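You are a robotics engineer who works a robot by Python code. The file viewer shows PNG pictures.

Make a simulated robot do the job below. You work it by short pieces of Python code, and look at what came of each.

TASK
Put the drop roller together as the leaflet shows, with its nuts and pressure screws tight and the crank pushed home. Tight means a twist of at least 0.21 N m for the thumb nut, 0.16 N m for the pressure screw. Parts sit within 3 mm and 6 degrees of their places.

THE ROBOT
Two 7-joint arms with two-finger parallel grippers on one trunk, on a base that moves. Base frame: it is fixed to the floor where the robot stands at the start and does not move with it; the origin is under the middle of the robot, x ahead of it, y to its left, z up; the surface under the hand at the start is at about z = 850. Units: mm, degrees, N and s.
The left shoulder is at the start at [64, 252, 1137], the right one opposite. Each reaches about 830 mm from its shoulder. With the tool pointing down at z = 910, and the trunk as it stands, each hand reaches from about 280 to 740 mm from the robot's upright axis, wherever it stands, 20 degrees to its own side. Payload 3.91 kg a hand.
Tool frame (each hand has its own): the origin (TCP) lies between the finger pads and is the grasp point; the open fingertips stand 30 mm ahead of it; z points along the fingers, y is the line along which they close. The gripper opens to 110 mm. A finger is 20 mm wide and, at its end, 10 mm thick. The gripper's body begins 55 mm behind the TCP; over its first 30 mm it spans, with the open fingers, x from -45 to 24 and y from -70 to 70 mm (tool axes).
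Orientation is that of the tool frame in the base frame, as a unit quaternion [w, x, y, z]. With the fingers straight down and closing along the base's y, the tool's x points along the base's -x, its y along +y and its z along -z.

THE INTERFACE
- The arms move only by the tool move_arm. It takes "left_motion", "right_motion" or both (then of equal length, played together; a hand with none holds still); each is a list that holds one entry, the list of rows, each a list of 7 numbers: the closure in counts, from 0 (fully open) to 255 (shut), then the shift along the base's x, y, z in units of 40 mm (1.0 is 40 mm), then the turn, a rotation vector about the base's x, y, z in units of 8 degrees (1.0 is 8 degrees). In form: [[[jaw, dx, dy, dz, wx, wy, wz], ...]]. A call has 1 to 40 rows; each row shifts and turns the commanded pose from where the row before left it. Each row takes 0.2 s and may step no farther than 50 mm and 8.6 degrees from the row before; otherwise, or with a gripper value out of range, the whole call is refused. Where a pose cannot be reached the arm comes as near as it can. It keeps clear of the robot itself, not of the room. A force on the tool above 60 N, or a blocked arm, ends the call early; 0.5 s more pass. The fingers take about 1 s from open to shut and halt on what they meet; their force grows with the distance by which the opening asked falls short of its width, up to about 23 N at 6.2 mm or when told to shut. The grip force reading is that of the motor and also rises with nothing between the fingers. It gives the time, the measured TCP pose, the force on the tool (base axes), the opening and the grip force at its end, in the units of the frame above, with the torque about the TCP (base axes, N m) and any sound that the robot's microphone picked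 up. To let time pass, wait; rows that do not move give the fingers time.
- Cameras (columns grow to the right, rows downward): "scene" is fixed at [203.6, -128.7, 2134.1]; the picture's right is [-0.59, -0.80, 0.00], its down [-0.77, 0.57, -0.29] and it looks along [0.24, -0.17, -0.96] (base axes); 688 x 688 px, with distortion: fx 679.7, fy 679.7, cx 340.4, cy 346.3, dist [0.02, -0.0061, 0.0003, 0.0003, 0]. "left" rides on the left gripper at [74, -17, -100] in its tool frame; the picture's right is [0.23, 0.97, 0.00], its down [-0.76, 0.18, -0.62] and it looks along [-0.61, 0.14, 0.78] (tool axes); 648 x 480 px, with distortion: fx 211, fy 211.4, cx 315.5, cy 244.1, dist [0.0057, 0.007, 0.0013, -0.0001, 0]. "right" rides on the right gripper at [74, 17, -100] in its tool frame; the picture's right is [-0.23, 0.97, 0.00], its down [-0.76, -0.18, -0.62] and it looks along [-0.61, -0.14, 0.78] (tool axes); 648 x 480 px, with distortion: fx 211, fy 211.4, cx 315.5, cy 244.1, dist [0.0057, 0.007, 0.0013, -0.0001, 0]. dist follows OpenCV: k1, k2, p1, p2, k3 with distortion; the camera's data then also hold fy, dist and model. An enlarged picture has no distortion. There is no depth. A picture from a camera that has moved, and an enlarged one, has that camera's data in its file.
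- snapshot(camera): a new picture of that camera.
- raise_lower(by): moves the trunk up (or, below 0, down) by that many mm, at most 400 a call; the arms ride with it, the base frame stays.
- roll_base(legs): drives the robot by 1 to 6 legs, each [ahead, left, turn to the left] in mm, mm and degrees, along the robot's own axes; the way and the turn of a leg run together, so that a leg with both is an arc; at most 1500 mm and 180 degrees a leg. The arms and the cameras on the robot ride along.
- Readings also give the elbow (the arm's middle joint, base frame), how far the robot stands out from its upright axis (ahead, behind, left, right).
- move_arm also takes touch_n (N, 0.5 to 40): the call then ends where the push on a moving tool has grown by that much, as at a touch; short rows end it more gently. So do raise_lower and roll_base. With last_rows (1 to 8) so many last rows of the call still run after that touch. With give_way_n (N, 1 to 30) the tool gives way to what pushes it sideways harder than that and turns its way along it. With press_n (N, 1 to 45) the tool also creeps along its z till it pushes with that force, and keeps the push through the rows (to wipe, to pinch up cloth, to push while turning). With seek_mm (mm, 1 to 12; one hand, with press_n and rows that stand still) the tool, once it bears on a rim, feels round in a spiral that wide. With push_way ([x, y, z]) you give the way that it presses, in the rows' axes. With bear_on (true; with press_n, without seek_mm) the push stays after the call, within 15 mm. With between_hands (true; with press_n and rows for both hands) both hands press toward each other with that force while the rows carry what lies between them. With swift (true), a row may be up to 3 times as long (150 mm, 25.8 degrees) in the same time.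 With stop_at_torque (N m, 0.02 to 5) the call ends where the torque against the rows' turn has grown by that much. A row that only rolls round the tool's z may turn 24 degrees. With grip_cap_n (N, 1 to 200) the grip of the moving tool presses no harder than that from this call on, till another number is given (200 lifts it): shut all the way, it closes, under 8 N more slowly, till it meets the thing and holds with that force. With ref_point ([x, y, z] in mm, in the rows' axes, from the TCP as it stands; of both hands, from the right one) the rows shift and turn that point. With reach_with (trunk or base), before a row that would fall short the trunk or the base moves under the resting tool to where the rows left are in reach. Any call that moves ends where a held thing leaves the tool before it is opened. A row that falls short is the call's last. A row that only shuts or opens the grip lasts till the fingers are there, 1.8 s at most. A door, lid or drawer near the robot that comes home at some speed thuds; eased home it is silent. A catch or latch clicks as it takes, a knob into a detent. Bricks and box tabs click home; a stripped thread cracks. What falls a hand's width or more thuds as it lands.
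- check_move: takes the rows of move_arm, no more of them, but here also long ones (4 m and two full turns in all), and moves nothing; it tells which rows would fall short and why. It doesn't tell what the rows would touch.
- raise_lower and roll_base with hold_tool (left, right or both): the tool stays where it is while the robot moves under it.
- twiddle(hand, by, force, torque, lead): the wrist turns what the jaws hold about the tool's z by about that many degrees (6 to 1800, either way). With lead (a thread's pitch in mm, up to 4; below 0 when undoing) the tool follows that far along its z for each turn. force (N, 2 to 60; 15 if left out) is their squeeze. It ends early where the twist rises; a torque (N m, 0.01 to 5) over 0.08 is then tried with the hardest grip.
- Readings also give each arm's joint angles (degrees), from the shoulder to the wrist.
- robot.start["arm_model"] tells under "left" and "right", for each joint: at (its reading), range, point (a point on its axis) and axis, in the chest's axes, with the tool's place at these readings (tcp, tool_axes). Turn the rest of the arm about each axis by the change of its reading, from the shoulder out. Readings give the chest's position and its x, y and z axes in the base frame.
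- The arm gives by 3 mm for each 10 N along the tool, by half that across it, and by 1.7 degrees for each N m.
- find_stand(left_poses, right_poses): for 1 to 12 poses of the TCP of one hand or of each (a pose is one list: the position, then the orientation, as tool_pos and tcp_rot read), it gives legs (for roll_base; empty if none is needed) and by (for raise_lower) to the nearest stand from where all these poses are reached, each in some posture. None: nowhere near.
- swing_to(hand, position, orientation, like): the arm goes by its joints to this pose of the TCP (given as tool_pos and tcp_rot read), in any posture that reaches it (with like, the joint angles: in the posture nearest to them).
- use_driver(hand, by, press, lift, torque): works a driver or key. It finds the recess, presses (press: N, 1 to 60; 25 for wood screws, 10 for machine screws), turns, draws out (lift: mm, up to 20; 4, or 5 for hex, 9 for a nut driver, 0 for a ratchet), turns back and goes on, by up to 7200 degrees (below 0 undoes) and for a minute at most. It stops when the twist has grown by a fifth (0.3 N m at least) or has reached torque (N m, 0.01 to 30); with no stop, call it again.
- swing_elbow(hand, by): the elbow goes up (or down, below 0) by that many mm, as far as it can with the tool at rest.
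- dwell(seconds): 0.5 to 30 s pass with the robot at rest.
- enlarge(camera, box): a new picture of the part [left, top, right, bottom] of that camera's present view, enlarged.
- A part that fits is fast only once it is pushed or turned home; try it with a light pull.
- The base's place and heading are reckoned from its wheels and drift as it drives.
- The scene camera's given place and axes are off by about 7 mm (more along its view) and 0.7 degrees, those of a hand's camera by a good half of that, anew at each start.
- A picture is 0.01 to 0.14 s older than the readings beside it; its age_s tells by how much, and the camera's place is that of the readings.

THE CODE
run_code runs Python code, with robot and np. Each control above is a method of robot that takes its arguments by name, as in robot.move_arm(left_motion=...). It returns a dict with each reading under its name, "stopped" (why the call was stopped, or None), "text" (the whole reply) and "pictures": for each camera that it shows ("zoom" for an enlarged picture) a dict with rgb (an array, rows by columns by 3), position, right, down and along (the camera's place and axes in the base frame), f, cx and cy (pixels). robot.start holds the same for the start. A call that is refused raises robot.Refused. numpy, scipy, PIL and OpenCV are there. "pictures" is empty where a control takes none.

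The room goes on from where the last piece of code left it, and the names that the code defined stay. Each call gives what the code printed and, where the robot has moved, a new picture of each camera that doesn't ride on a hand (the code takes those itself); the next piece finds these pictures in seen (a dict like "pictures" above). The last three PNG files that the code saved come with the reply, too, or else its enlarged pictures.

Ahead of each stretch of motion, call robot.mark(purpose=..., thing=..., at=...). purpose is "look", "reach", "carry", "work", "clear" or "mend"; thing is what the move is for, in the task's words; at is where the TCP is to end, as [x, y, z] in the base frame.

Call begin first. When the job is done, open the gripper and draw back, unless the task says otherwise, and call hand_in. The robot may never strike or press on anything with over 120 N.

Request:
begin()

```text
The code runs in /workdir/runs/start0.
time: 0.0
left_tool_pos: [546.7, 9.8, 1265.8]
left_tcp_rot: [0.0, 0.0, 1.0, 0.0]
left_wrist_force: [-0.2, 0.1, -0.5]
left_torque: [-0.02, 0.01, -0.01]
left_gripper_width: 110.0
left_grip_force: 0.0
left_joint angles: [149.4, -5.7, -87.9, 35.2, -68.8, 115.2, -133.7]
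left_elbow: [339.1, 187.9, 1311.3]
right_tool_pos: [345.2, -321.4, 1260.9]
right_tcp_rot: [0.0, 0.001, 1.0, 0.0]
right_wrist_force: [0.4, 0.2, -0.6]
right_torque: [0.0, -0.01, -0.02]
right_gripper_width: 109.9
right_grip_force: 0.0
right_joint angles: [23.4, 131.1, 37.6, 107.4, -40.1, 101.3, -141.6]
right_elbow: [98.3, -490.5, 1367.6]
trunk travel left (down, up): [-400.0, 114.0]
robot x, y, heading: [3.3, 4.3, -0.0]
stands out: [601.0, 291.0, 312.0, 572.0]
chest position: [46.2, -0.3, 1144.8]
chest axes: [[0.8926, 0.0, -0.4508], [0.0, 1.0, 0.0], [0.4508, 0.0, 0.8926]]
at 0 s; pictures: scene
```

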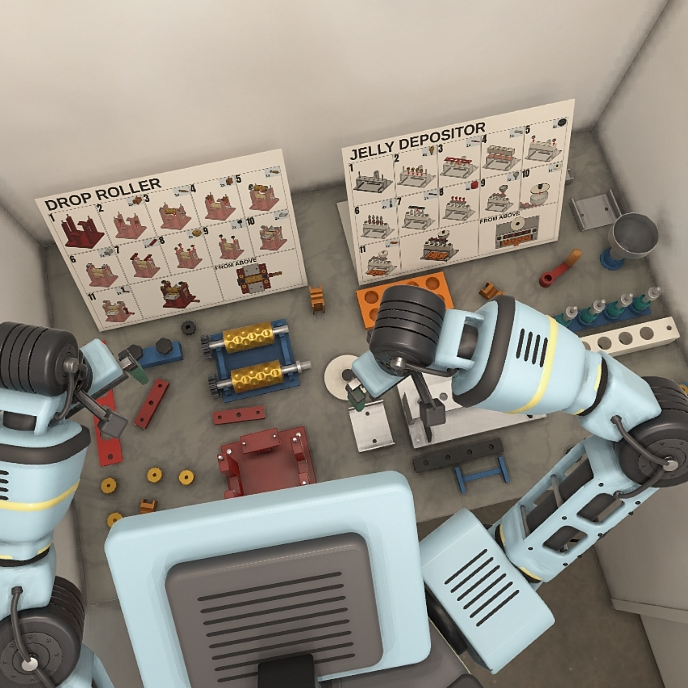

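```python
from PIL import Image
import cv2, json
print({k:(v if k not in('pictures',) else list(v.keys())) for k,v in robot.start.items()})
def sv(p,name):
    Image.fromarray(p['rgb'] if isinstance(p,dict) else p).save(name)
r=robot.enlarge(camera='scene',box=[30,130,320,345])
p=r['pictures']['zoom']; print(p['rgb'].shape, {k:v for k,v in p.items() if k!='rgb'})
sv(p,'leaf.png')
```

```text
{'stopped': None, 'text': 'time: 0.0\nleft_tool_pos: [546.7, 9.8, 1265.8]\nleft_tcp_rot: [0.0, 0.0, 1.0, 0.0]\nleft_wrist_force: [-0.2, 0.1, -0.5]\nleft_torque: [-0.02, 0.01, -0.01]\nleft_gripper_width: 110.0\nleft_grip_force: 0.0\nleft_joint angles: [149.4, -5.7, -87.9, 35.2, -68.8, 115.2, -133.7]\nleft_elbow: [339.1, 187.9, 1311.3]\nright_tool_pos: [345.2, -321.4, 1260.9]\nright_tcp_rot: [0.0, 0.001, 1.0, 0.0]\nright_wrist_force: [0.4, 0.2, -0.6]\nright_torque: [0.0, -0.01, -0.02]\nright_gripper_width: 109.9\nright_grip_force: 0.0\nright_joint angles: [23.4, 131.1, 37.6, 107.4, -40.1, 101.3, -141.6]\nright_elbow: [98.3, -490.5, 1367.6]\ntrunk travel left (down, up): [-400.0, 114.0]\nrobot x, y, heading: [3.3, 4.3, -0.0]\nstands out: [601.0, 291.0, 312.0, 572.0]\nchest position: [46.2, -0.3, 1144.8]\nchest axes: [[0.8926, 0.0, -0.4508], [0.0, 1.0, 0.0], [0.4508, 0.0, 0.8926]]', 'time': 0.0, 'left_tool_pos': [546.7, 9.8, 1265.8], 'left_tcp_rot': [0.0, 0.0, 1.0, 0.0], 'left_wrist_force': [-0.2, 0.1, -0.5], 'left_torque': [-0.02, 0.01, -0.01], 'left_gripper_width': 110.0, 'left_grip_force': 0.0, 'left_joint angles': [149.4, -5.7, -87.9, 35.2, -68.8, 115.2, -133.7], 'left_elbow': [339.1, 187.9, 1311.3], 'right_tool_pos': [345.2, -321.4, 1260.9], 'right_tcp_rot': [0.0, 0.001, 1.0, 0.0], 'right_wrist_force': [0.4, 0.2, -0.6], 'right_torque': [0.0, -0.01, -0.02], 'right_gripper_width': 109.9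, 'right_grip_force': 0.0, 'right_joint angles': [23.4, 131.1, 37.6, 107.4, -40.1, 101.3, -141.6], 'right_elbow': [98.3, -490.5, 1367.6], 'trunk travel left (down, up)': [-400.0, 114.0], 'robot x, y, heading': [3.3, 4.3, -0.0], 'stands out': [601.0, 291.0, 312.0, 572.0], 'chest position': [46.2, -0.3, 1144.8], 'chest axes': [[0.8926, 0.0, -0.4508], [0.0, 1.0, 0.0], [0.4508, 0.0, 0.8926]], 'pictures': ['scene', 'right', 'left'], 'arm_model': {'left': {'at': [149.43, -5.73, -87.89, 35.19, -68.75, 115.16, -133.67], 'range': [[-66.0, 170.0], [-23.0, 147.0], [-147.0, 147.0], [2.0, 144.0], [-164.0, 164.0], [-115.0, 115.0], [-172.0, 172.0]], 'point': [[20.0, 182.0, 0.0], [20.0, 252.0, 0.0], [70.5, 242.0, 85.5], [185.9, 188.9, 283.1], [232.7, 147.2, 364.6], [309.2, 10.5, 502.7], [334.0, 10.5, 453.6]], 'axis': [[0.0, -1.0, 0.0], [-0.861, 0.0, 0.5086], [-0.506, 0.0999, -0.8567], [0.8586, -0.0366, -0.5114], [-0.3661, 0.6546, -0.6614], [0.6457, 0.6905, 0.326], [-0.4509, 0.0002, 0.8926]], 'slides': [False, False, False, False, False, False, False], 'tcp': [394.8, 10.5, 333.1], 'tool_axes': [[-0.8926, -0.0001, -0.4509], [0.0, 1.0, -0.0002], [0.4509, -0.0002, -0.8926]]}, 'right': {'at': [23.38, 131.11, 37.63, 107.42, -40.15, 101.33, -141.63], 'range': [[-66.0, 170.0], [-23.0, 147.0], [-147.0, 147.0], [2.0, 144.0], [-164.0, 164.0], [-115.0, 115.0], [-172.0, 172.0]], 'point': [[20.0, -182.0, 0.0], [20.0, -252.0, 0.0], [-6.0, -327.2, 60.3], [-50.5, -490.7, 222.9], [5.7, -448.8, 298.2], [130.5, -321.7, 407.2], [155.3, -321.7, 358.1]], 'axis': [[0.0, -1.0, 0.0], [-0.9179, 0.0, -0.3968], [-0.2609, -0.7535, 0.6035], [-0.7972, 0.5207, 0.3054], [0.5975, 0.6086, 0.5221], [-0.554, 0.784, -0.28], [0.451, -0.0001, -0.8925]], 'slides': [False, False, False, False, False, False, False], 'tcp': [216.2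, -321.7, 237.6], 'tool_axes': [[-0.8925, 0.0, -0.451], [0.0, 1.0, 0.0], [0.451, -0.0001, -0.8925]]}}}
(688, 688, 3) {'position': array([ 203.6, -128.7, 2134.1]), 'right': array([-0.5949, -0.8038,  0.    ]), 'down': array([-0.7686,  0.5689, -0.2925]), 'along': array([ 0.2351, -0.174 , -0.9563]), 'f': 1618.4, 'cx': 736.4, 'cy': 602.5, 'age_s': 0.06}
at 0 s; pictures: leaf.png
```

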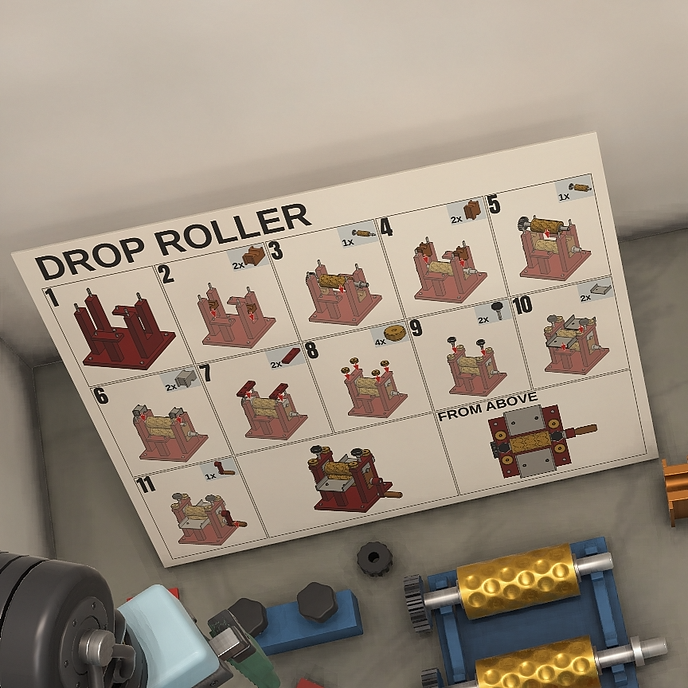

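```python
def zoom(box,cam='scene',name=None):
    r=robot.enlarge(camera=cam,box=[int(b) for b in box]); p=r['pictures']['zoom']
    if name: sv(p,name)
    return p
zoom([45,195,155,305],name='a.png');zoom([105,180,215,290],name='b.png');zoom([190,165,300,275],name='c.png')
```

```text
at 0 s; pictures: a.png, b.png, c.png
```

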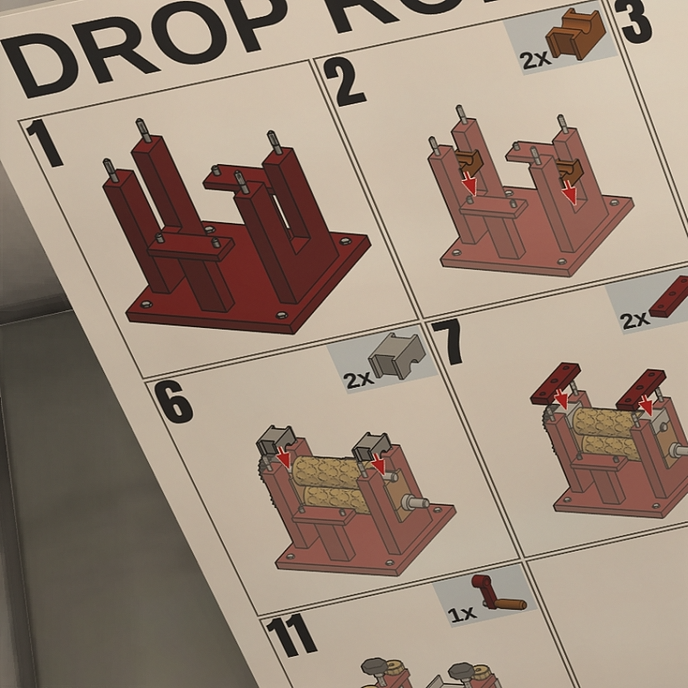

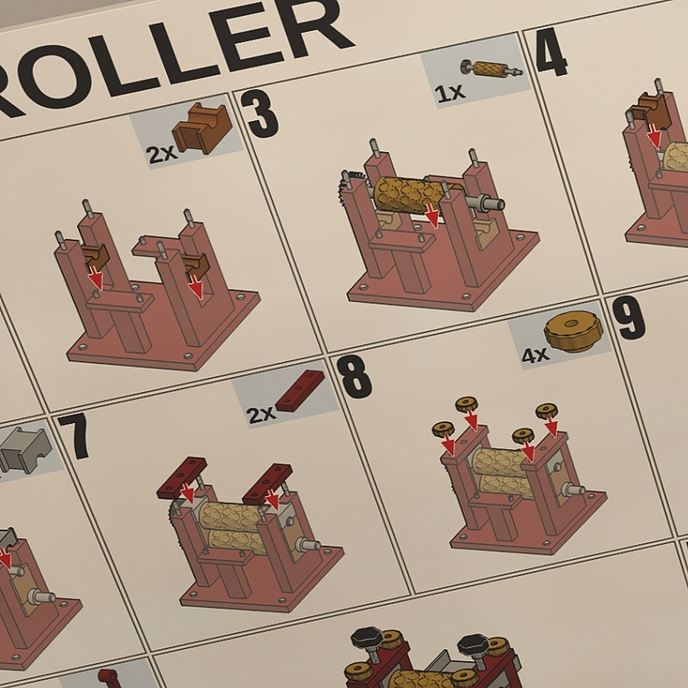

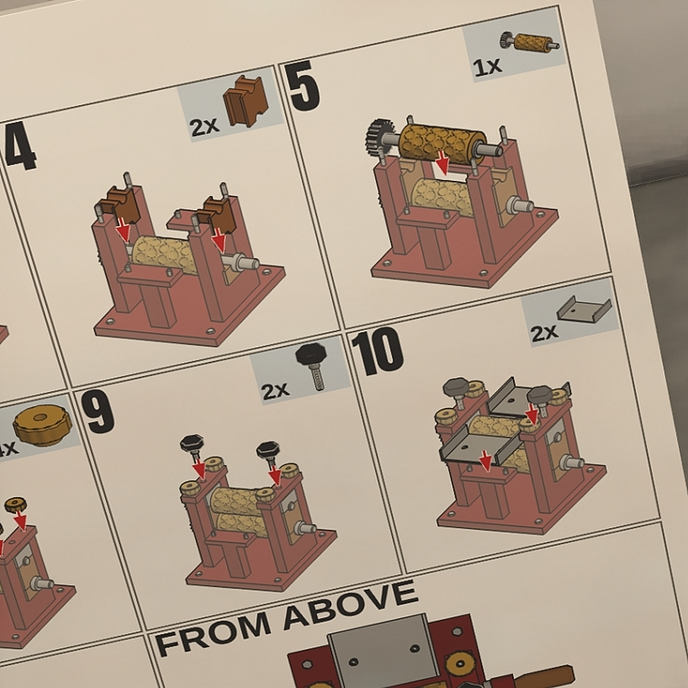

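```python
zoom([80,260,155,335],name='a.png');zoom([145,260,215,330],name='b.png');zoom([220,245,295,320],name='c.png')
```

```text
at 0 s; pictures: a.png, b.png, c.png
```

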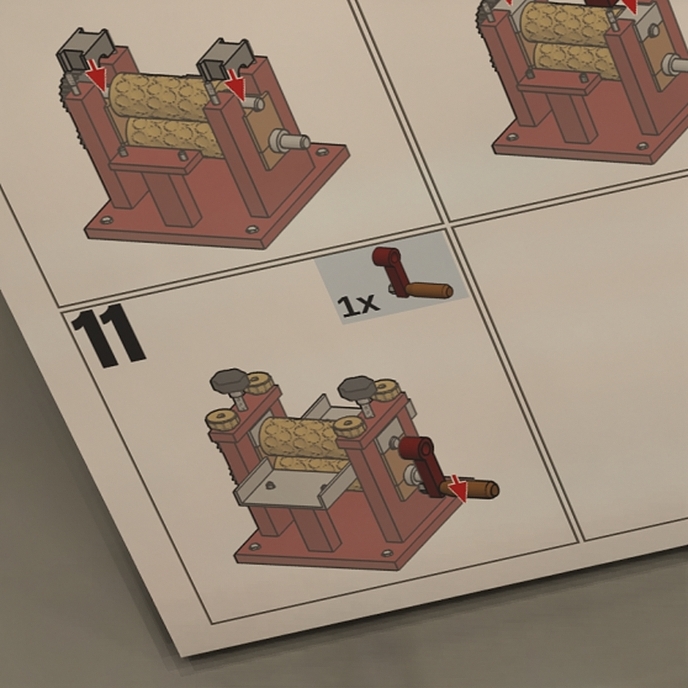

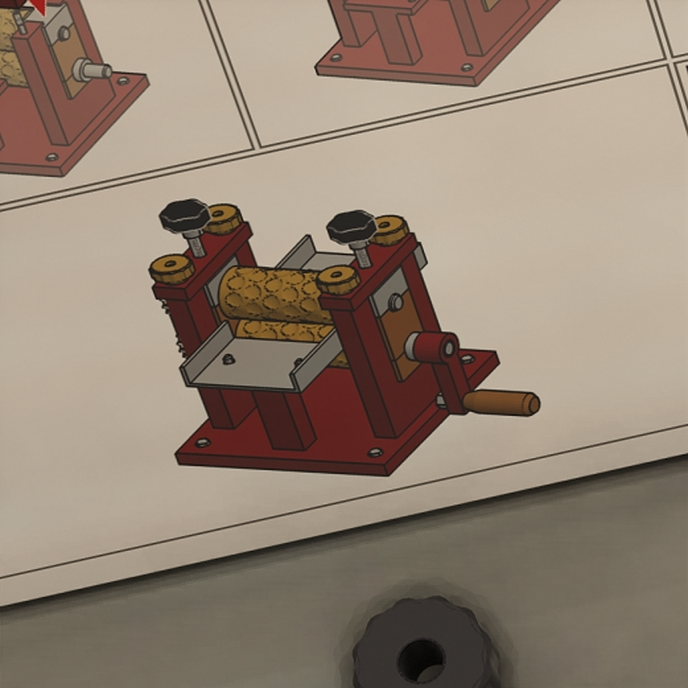

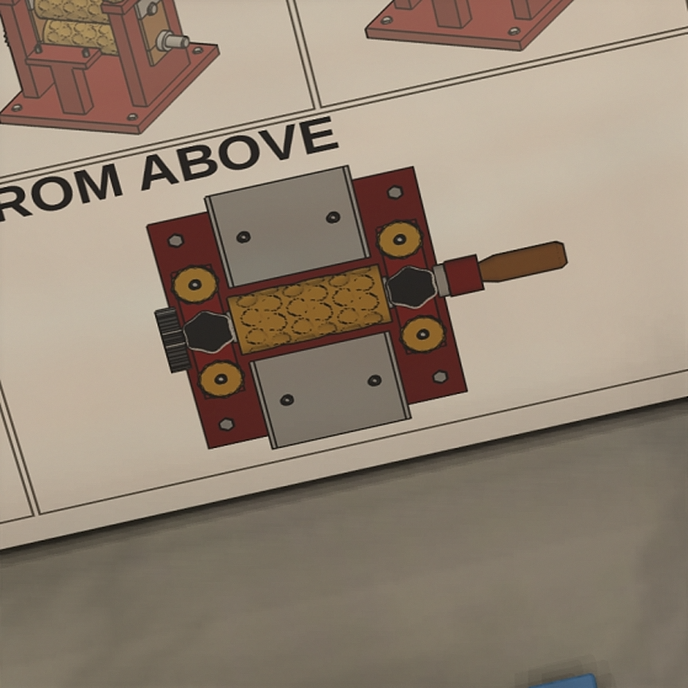

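```python
zoom([70,310,300,540],name='a.png');zoom([190,290,420,520],name='b.png');zoom([430,170,688,428],name='c.png')
```

```text
at 0 s; pictures: a.png, b.png, c.png
```

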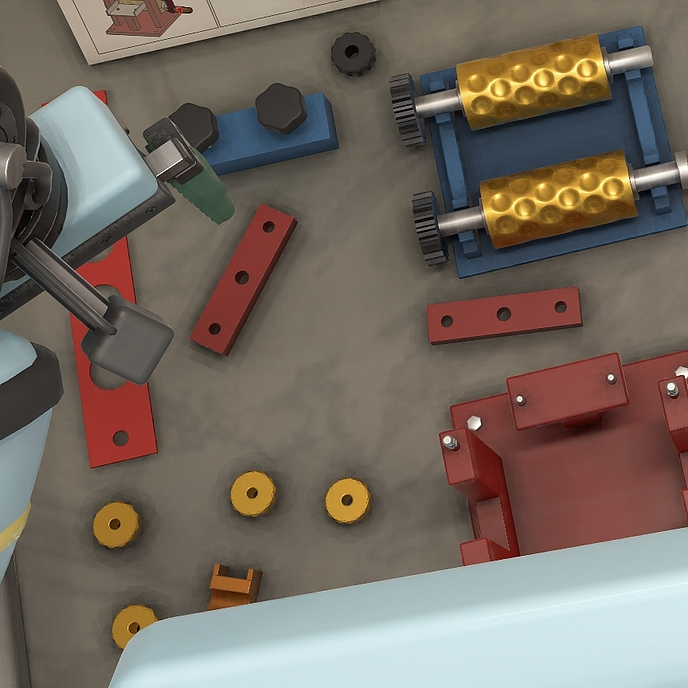

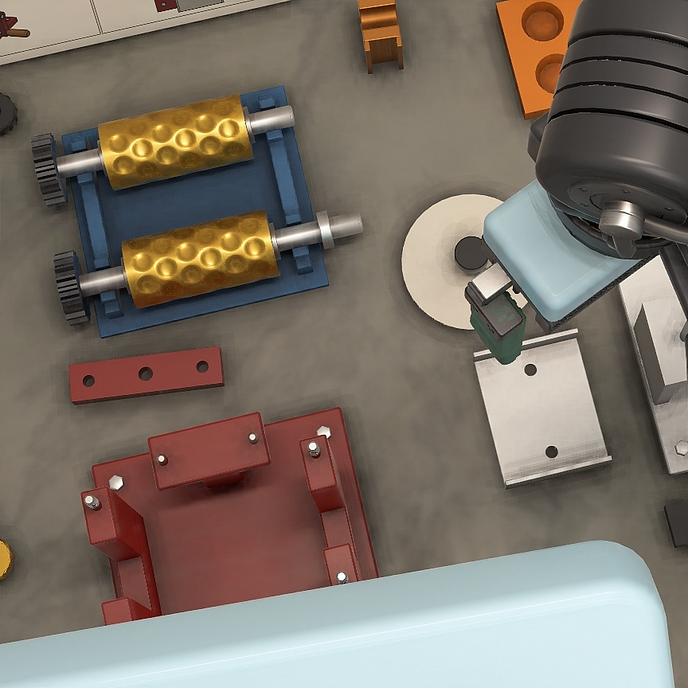

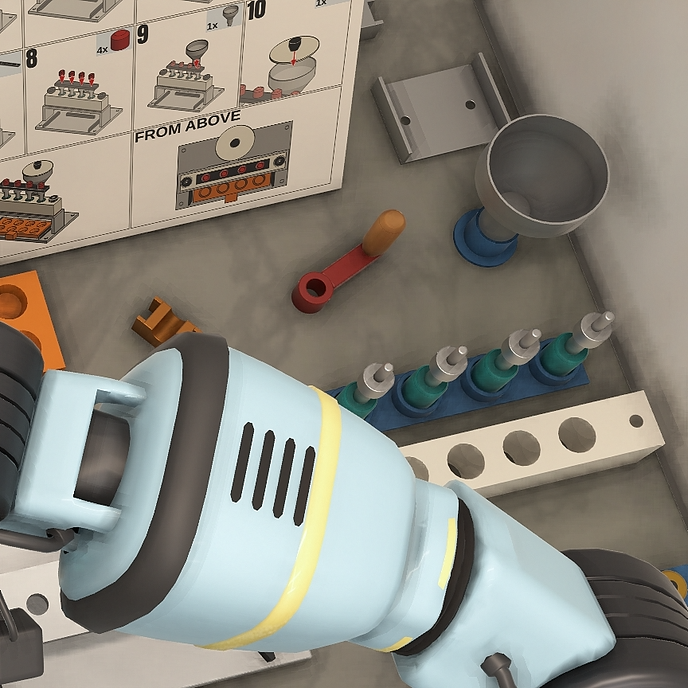

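```python
S0=robot.snapshot(camera='scene')['pictures']['scene']
L0=robot.snapshot(camera='left')['pictures']['left']
R0=robot.snapshot(camera='right')['pictures']['right']
for p in (S0,L0,R0): print({k:v for k,v in p.items() if k!='rgb'})
sv(cv2.resize(L0['rgb'],None,fx=2,fy=2,interpolation=cv2.INTER_CUBIC),'a.png');sv(cv2.resize(R0['rgb'],None,fx=2,fy=2,interpolation=cv2.INTER_CUBIC),'b.png')
```

```text
{'position': array([ 203.6, -128.7, 2134.1]), 'right': array([-0.5949, -0.8038,  0.    ]), 'down': array([-0.7686,  0.5689, -0.2925]), 'along': array([ 0.2351, -0.174 , -0.9563]), 'f': 679.7, 'cx': 340.4, 'cy': 346.3, 'fy': 679.7, 'dist': array([ 0.02  , -0.0061,  0.0003,  0.0003,  0.    ]), 'model': 'radial', 'age_s': 0.06}
{'position': array([ 475.4,   -8.4, 1364.4]), 'right': array([-2.272e-01,  9.738e-01, -7.000e-04]), 'down': array([0.7617, 0.1782, 0.6229]), 'along': array([ 0.6068,  0.141 , -0.7822]), 'f': 211.0, 'cx': 315.5, 'cy': 244.1, 'fy': 211.4, 'dist': array([ 0.0057,  0.007 ,  0.0013, -0.0001,  0.    ]), 'model': 'radial', 'age_s': 0.037}
{'position': array([ 273.7, -303.9, 1361. ]), 'right': array([ 2.262e-01,  9.740e-01, -1.000e-04]), 'down': array([ 0.763 , -0.1771,  0.6217]), 'along': array([ 0.6056, -0.1408, -0.7832]), 'f': 211.0, 'cx': 315.5, 'cy': 244.1, 'fy': 211.4, 'dist': array([ 0.0057,  0.007 ,  0.0013, -0.0001,  0.    ]), 'model': 'radial', 'age_s': 0.041}
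at 0 s; pictures: a.png, b.png
```

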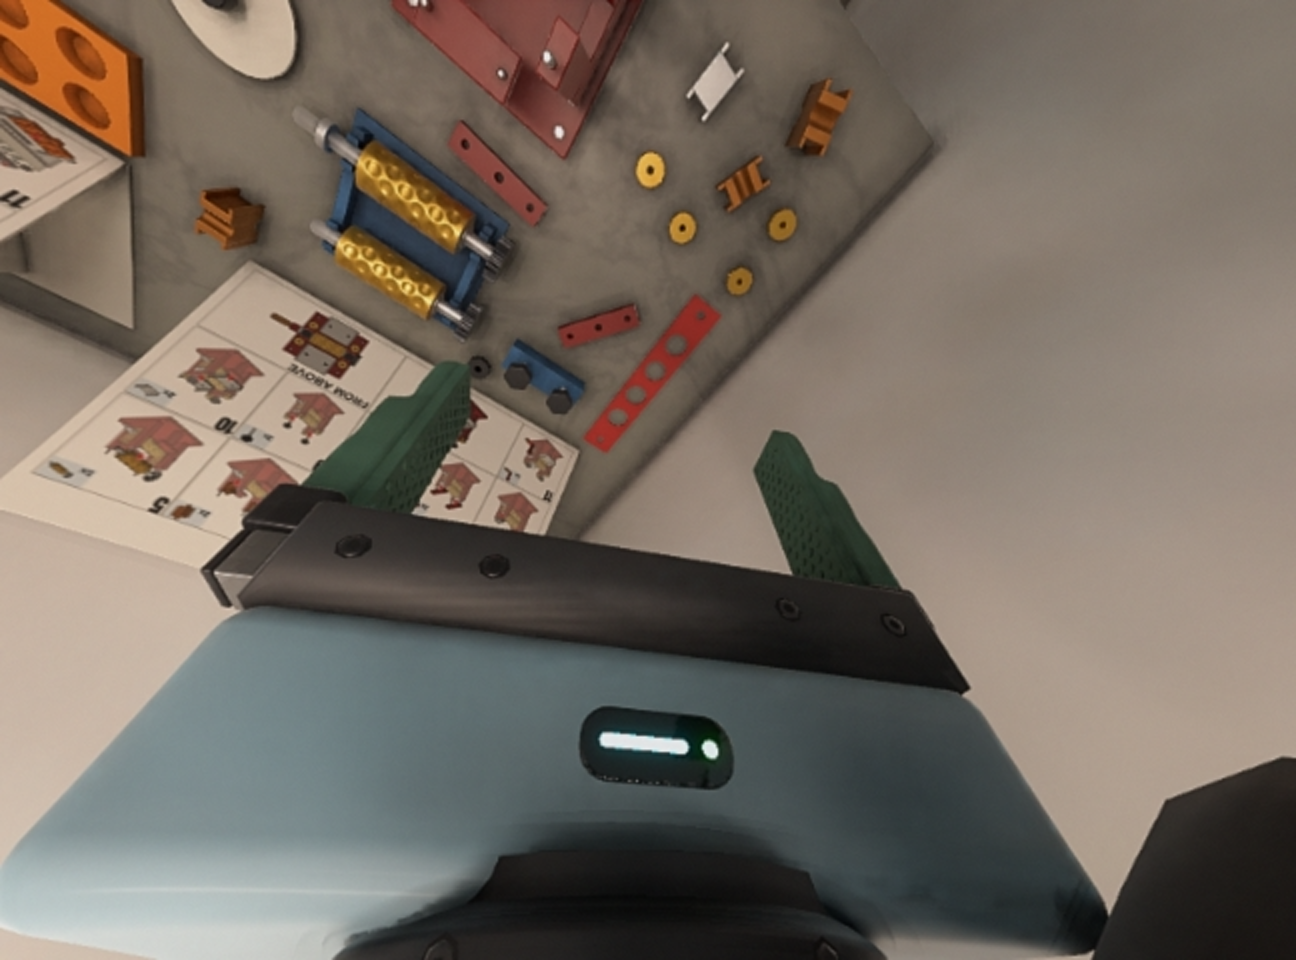

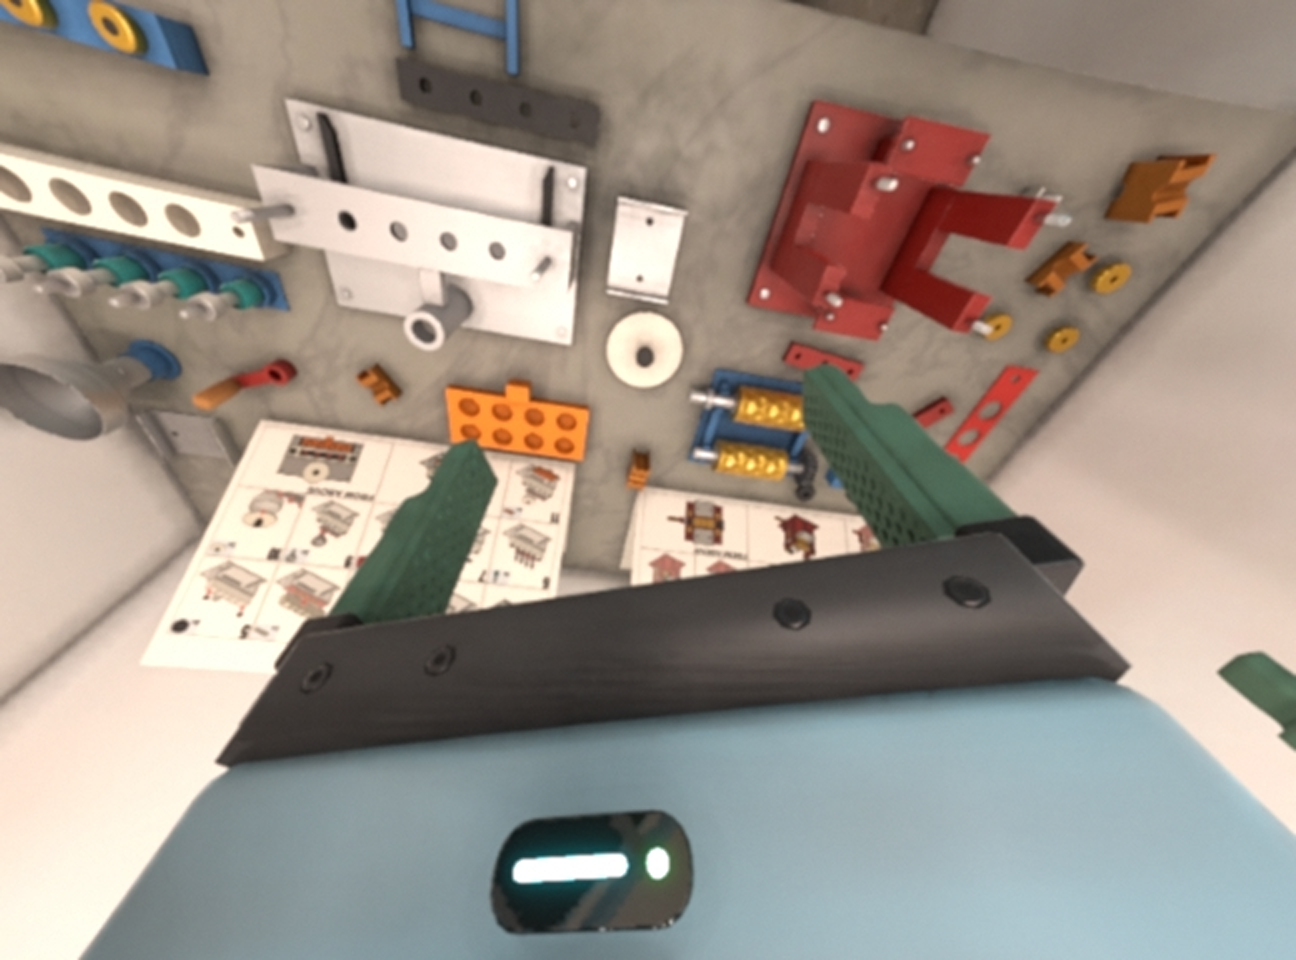

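```python
import time
from scipy.spatial.transform import Rotation as Rot
np.set_printoptions(precision=2,suppress=True,linewidth=160)
def camR(p): return np.array([p['right'],p['down'],p['along']])
def camK(p): return np.array([[p['f'],0,p['cx']],[0,p.get('fy',p['f']),p['cy']],[0,0,1.]])
def camD(p): return np.array(p['dist'],float) if 'dist' in p else np.zeros(5)
def proj(p,X):
    X=np.atleast_2d(np.array(X,float)); c=(X-p['position'])@camR(p).T
    x=c[:,0]/c[:,2]; y=c[:,1]/c[:,2]; k1,k2,p1,p2,k3=camD(p); r2=x*x+y*y
    f=1+k1*r2+k2*r2**2+k3*r2**3
    xd=x*f+2*p1*x*y+p2*(r2+2*x*x); yd=y*f+p1*(r2+2*y*y)+2*p2*x*y
    K=camK(p); uv=np.stack([K[0,0]*xd+K[0,2],K[1,1]*yd+K[1,2]],1)
    uv[c[:,2]<=0]=-1e4
    return uv
def ray(p,uv):
    n=cv2.undistortPoints(np.array(uv,float).reshape(-1,1,2),camK(p),camD(p)).reshape(-1,2)
    d=np.c_[n,np.ones(len(n))]@camR(p); return d/np.linalg.norm(d,axis=1)[:,None]
def onz(p,uv,z):
    d=ray(p,uv); t=(z-p['position'][2])/d[:,2]; X=p['position']+d*t[:,None]
    return X[0] if len(X)==1 else X
def tri(obs):
    A=np.zeros((3,3));b=np.zeros(3);ds=[]
    for p,uv in obs:
        d=ray(p,uv)[0];M=np.eye(3)-np.outer(d,d);A+=M;b+=M@p['position'];ds.append((M,p['position']))
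    X=np.linalg.solve(A,b); return X,[round(float(np.linalg.norm(M@(X-o))),2) for M,o in ds]
def topview(p,xr,yr,z,s=1.0,grid=50):
    xs=np.arange(xr[1],xr[0],-1/s); ys=np.arange(yr[1],yr[0],-1/s)
    Y,X=np.meshgrid(ys,xs); P=np.c_[X.ravel(),Y.ravel(),np.full(X.size,z)]
    uv=proj(p,P).astype(np.float32).reshape(X.shape+(2,))
    im=cv2.remap(p['rgb'],uv[...,0],uv[...,1],cv2.INTER_CUBIC)
    if grid:
        for x in np.arange(np.ceil(xr[0]/grid)*grid,xr[1],grid):
            r=int((xr[1]-x)*s); im[r:r+1,::4]=(0,255,255); cv2.putText(im,str(int(x)),(2,r-2),0,0.4,(255,255,0),1)
        for y in np.arange(np.ceil(yr[0]/grid)*grid,yr[1],grid):
            c=int((yr[1]-y)*s); im[::4,c:c+1]=(0,255,255); cv2.putText(im,str(int(y)),(c+2,12),0,0.4,(255,255,0),1)
    return im
sv(topview(S0,(-150,950),(-1000,400),850,0.9,100),'a.png')
sv(topview(R0,(-150,950),(-1000,400),850,0.9,100),'b.png')
sv(topview(L0,(300,950),(-500,400),850,1.2,100),'c.png')
```

```text
at 0 s; pictures: a.png, b.png, c.png
```

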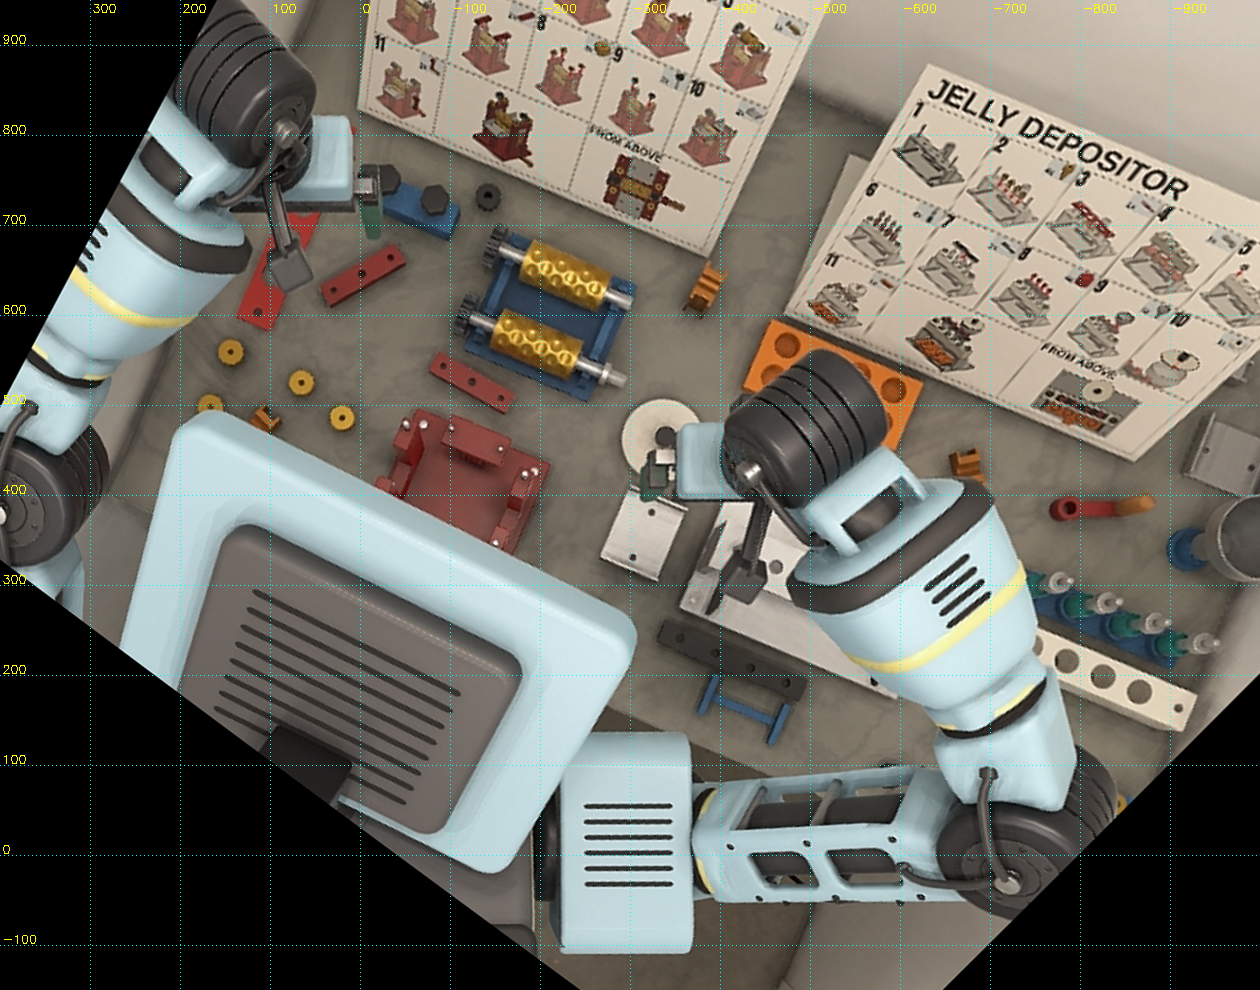

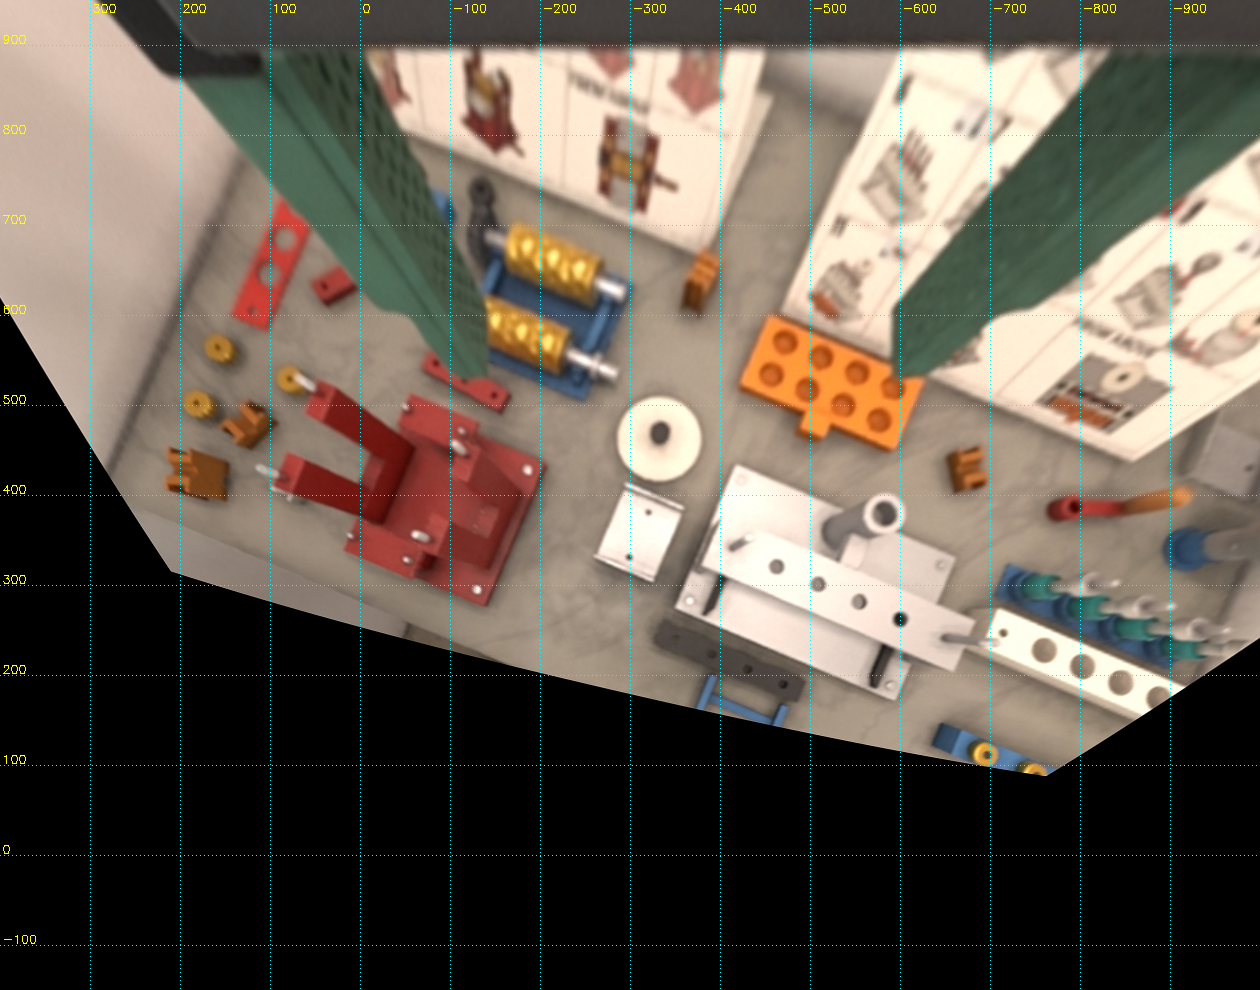

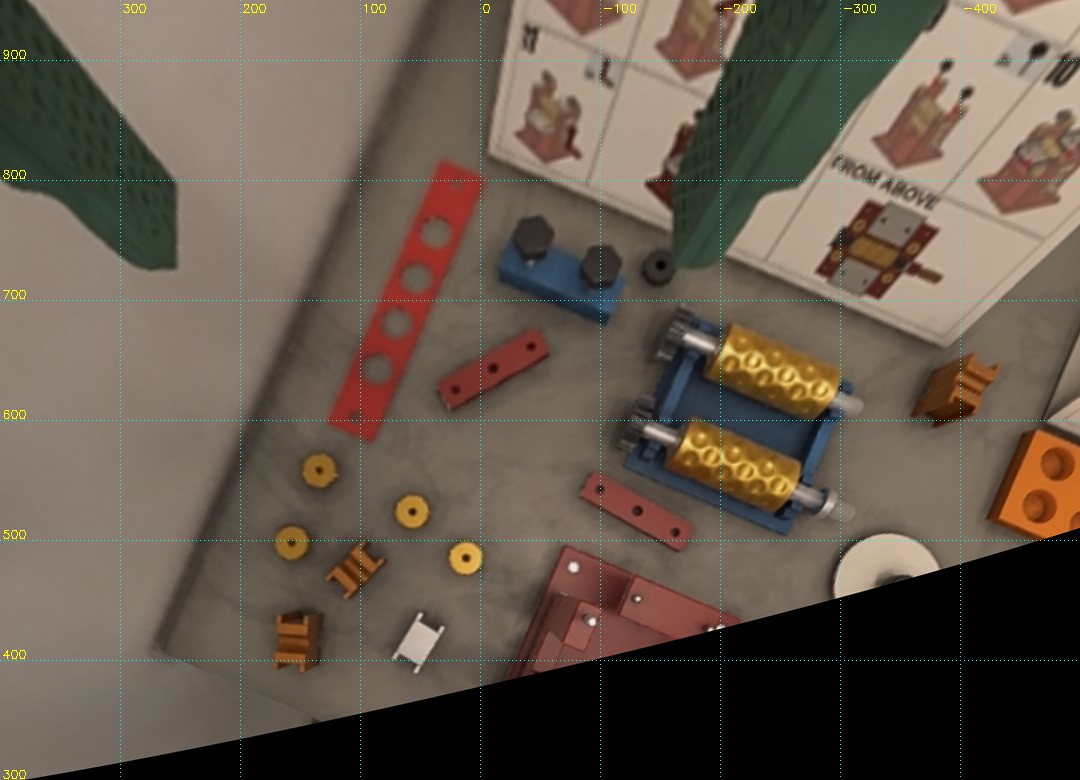

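```python
zoom([530,140,645,255],name='a.png');zoom([400,400,688,688],name='b.png');zoom([0,420,268,688],name='c.png')
```

```text
at 0 s; pictures: a.png, b.png, c.png
```

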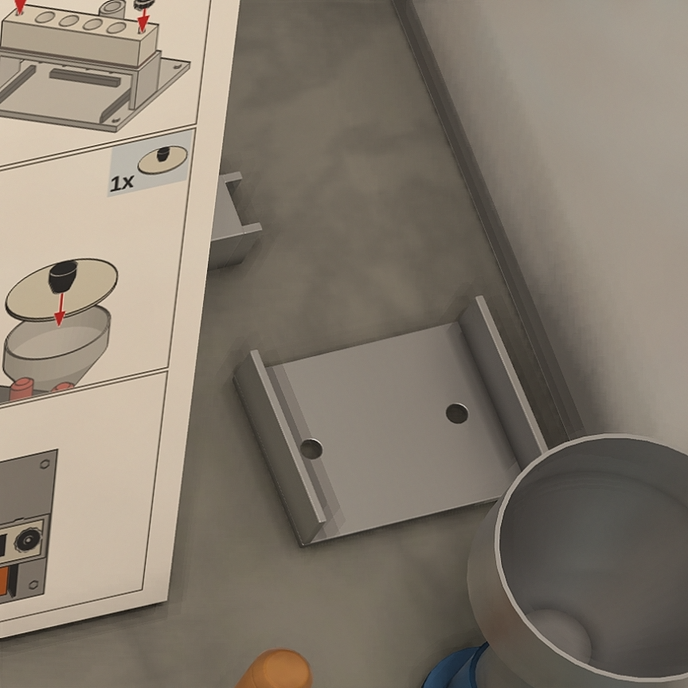

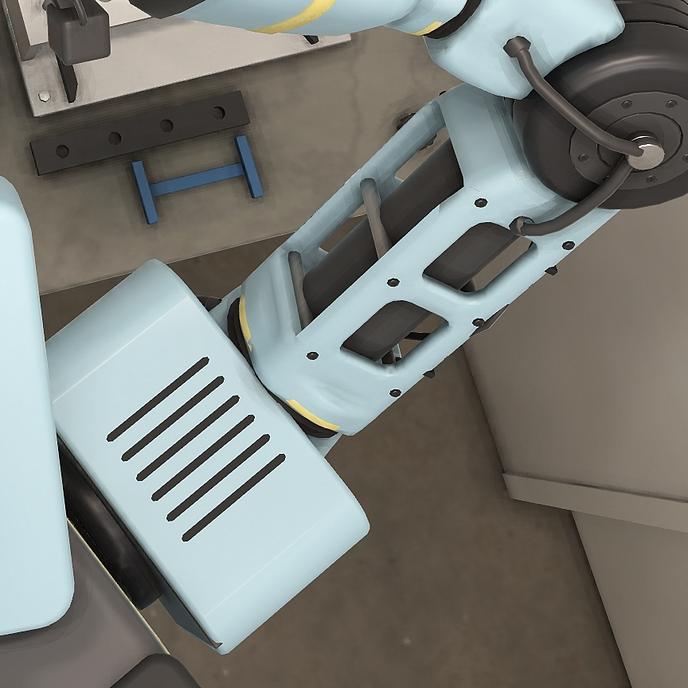

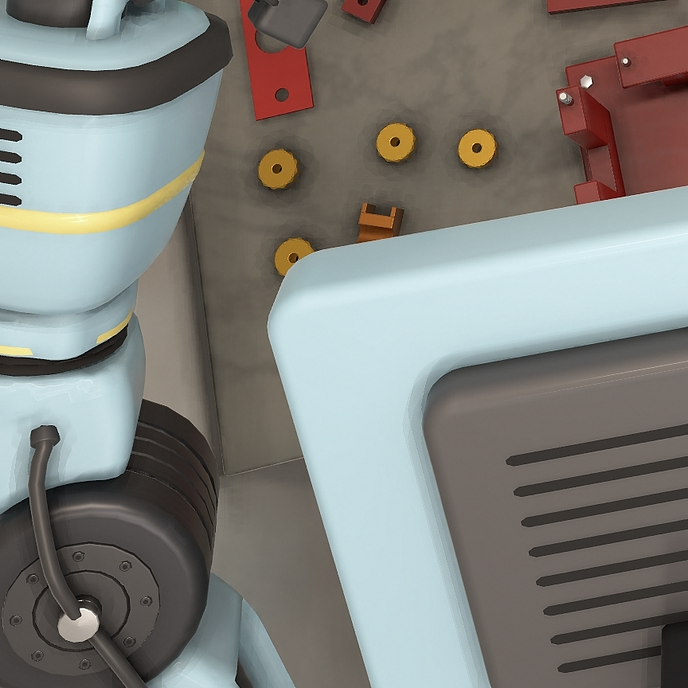

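```python
def zpx(box,uv,n=688): # zoom px -> scene px approx
    return [box[0]+(uv[0]+.5)*(box[2]-box[0])/n-.5, box[1]+(uv[1]+.5)*(box[3]-box[1])/n-.5]
zb=zoom([400,400,688,688]); za=zoom([530,140,645,255]); zc=zoom([0,420,268,688])
e1=onz(zb,[42,293],850); e2=onz(zb,[300,231],850); print(e1,e2,np.degrees(np.arctan2(*(e1-e2)[1::-1]))-90)
w1=onz(za,[393,0],850); w2=onz(za,[560,440],850); print(w1,w2,np.degrees(np.arctan2(*(w1-w2)[1::-1])))
f1=onz(zb,[465,345],0); f2=onz(zb,[503,475],0); f3=onz(zb,[510,497],0);f4=onz(zb,[572,512],0);f5=onz(zb,[628,688],0); print(f1,f2,f3,f4,f5)
l1=onz(zc,[222,474],850); l2=onz(zc,[192,205],850);print(l1,l2)
TH=np.radians(-24.)
def B(X):
    X=np.array(X,float); c,s=np.cos(TH),np.sin(TH); o=X.copy(); o[...,0]=c*X[...,0]+s*X[...,1]; o[...,1]=-s*X[...,0]+c*X[...,1]; return o
for n,x in dict(e1=e1,e2=e2,w1=w1,w2=w2,f1=f1,f2=f2,f3=f3,f4=f4,f5=f5,l1=l1,l2=l2).items(): print(n,B(x))
```

```text
[ 165.69 -275.38  850.  ] [  83.7  -464.03  850.  ] -23.49161814667218
[  566.19 -1085.92   850.  ] [  400.23 -1011.66   850.  ] -24.104586910997316
[-225.1  -760.19    0.  ] [-366.23 -693.03    0.  ] [-389.93 -682.52    0.  ] [-447.54 -731.55    0.  ] [-628.86 -648.94    0.  ]
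[402.96 280.58 850.  ] [572.71 206.14 850.  ]
e1 [ 263.38 -184.18  850.  ]
e2 [ 265.2  -389.87  850.  ]
w1 [ 958.93 -761.74  850.  ]
w2 [ 777.1  -761.41  850.  ]
f1 [ 103.56 -786.02    0.  ]
f2 [ -52.69 -782.08    0.  ]
f3 [ -78.61 -782.11    0.  ]
f4 [-111.3  -850.34    0.  ]
f5 [-310.54 -848.62    0.  ]
l1 [254.   420.22 850.  ]
l2 [439.35 421.26 850.  ]
at 0 s; pictures: 018_zoom.png, 019_zoom.png, 020_zoom.png
```

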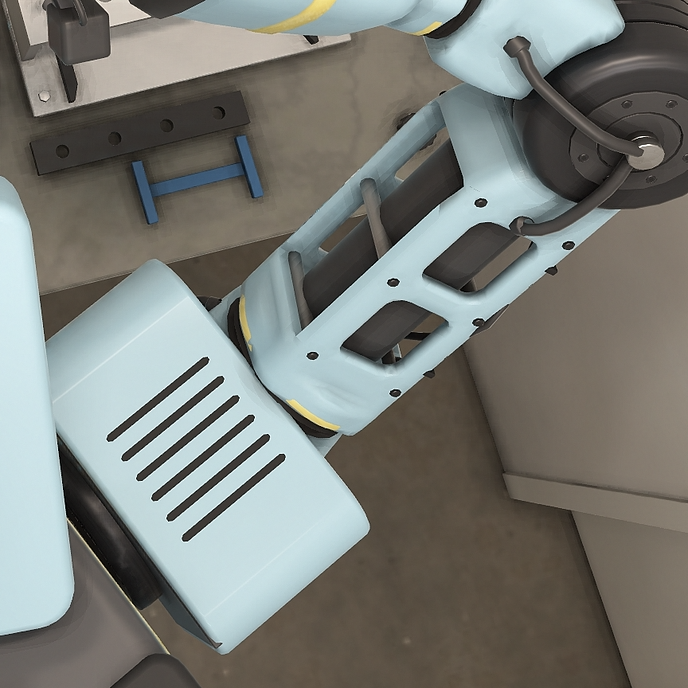

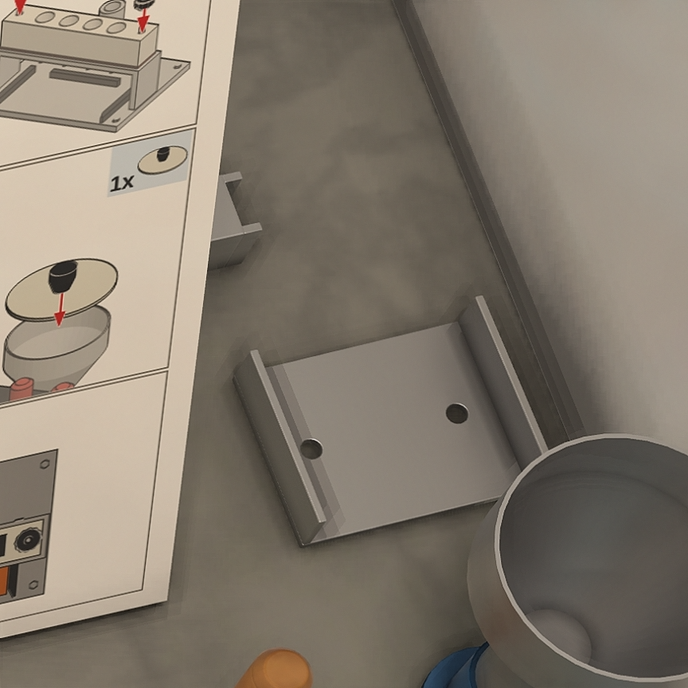

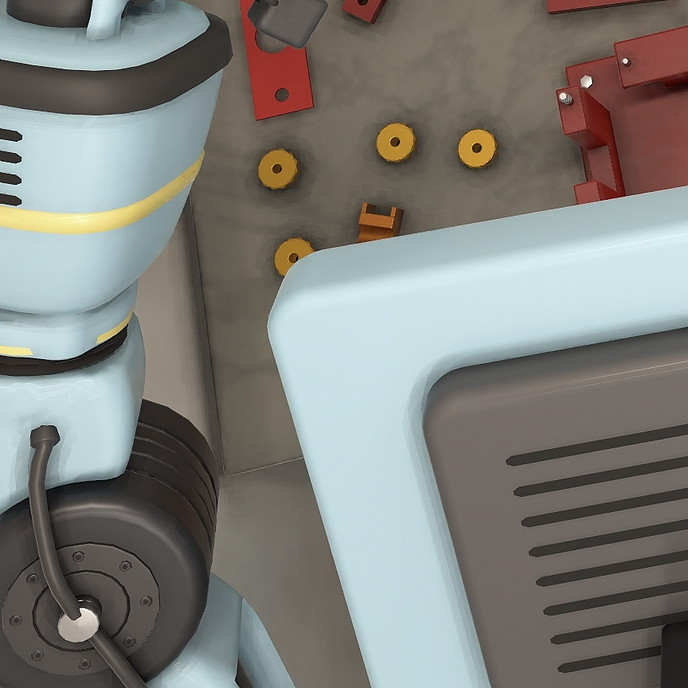

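```python
Z={}
Z['s_frame']=zoom([205,395,325,515],name='a.png')
Z['r_frame']=zoom([365,35,545,185],'right',name='b.png')
Z['l_parts']=zoom([300,5,440,110],'left',name='c.png')
for k in Z: print(k,Z[k]['rgb'].shape,Z[k]['f'])
print(robot.check_move(left_motion=[[[0,-1,0,-3,0,0,0]]]))
```

```text
s_frame (688, 688, 3) 3898.7
r_frame (481, 648, 3) 683.9
l_parts (481, 648, 3) 982.1
{'stopped': None, 'text': 'every row is in reach', 'every row is in reach': '', 'pictures': {}}
at 0 s; pictures: scene, a.png, b.png, c.png
```

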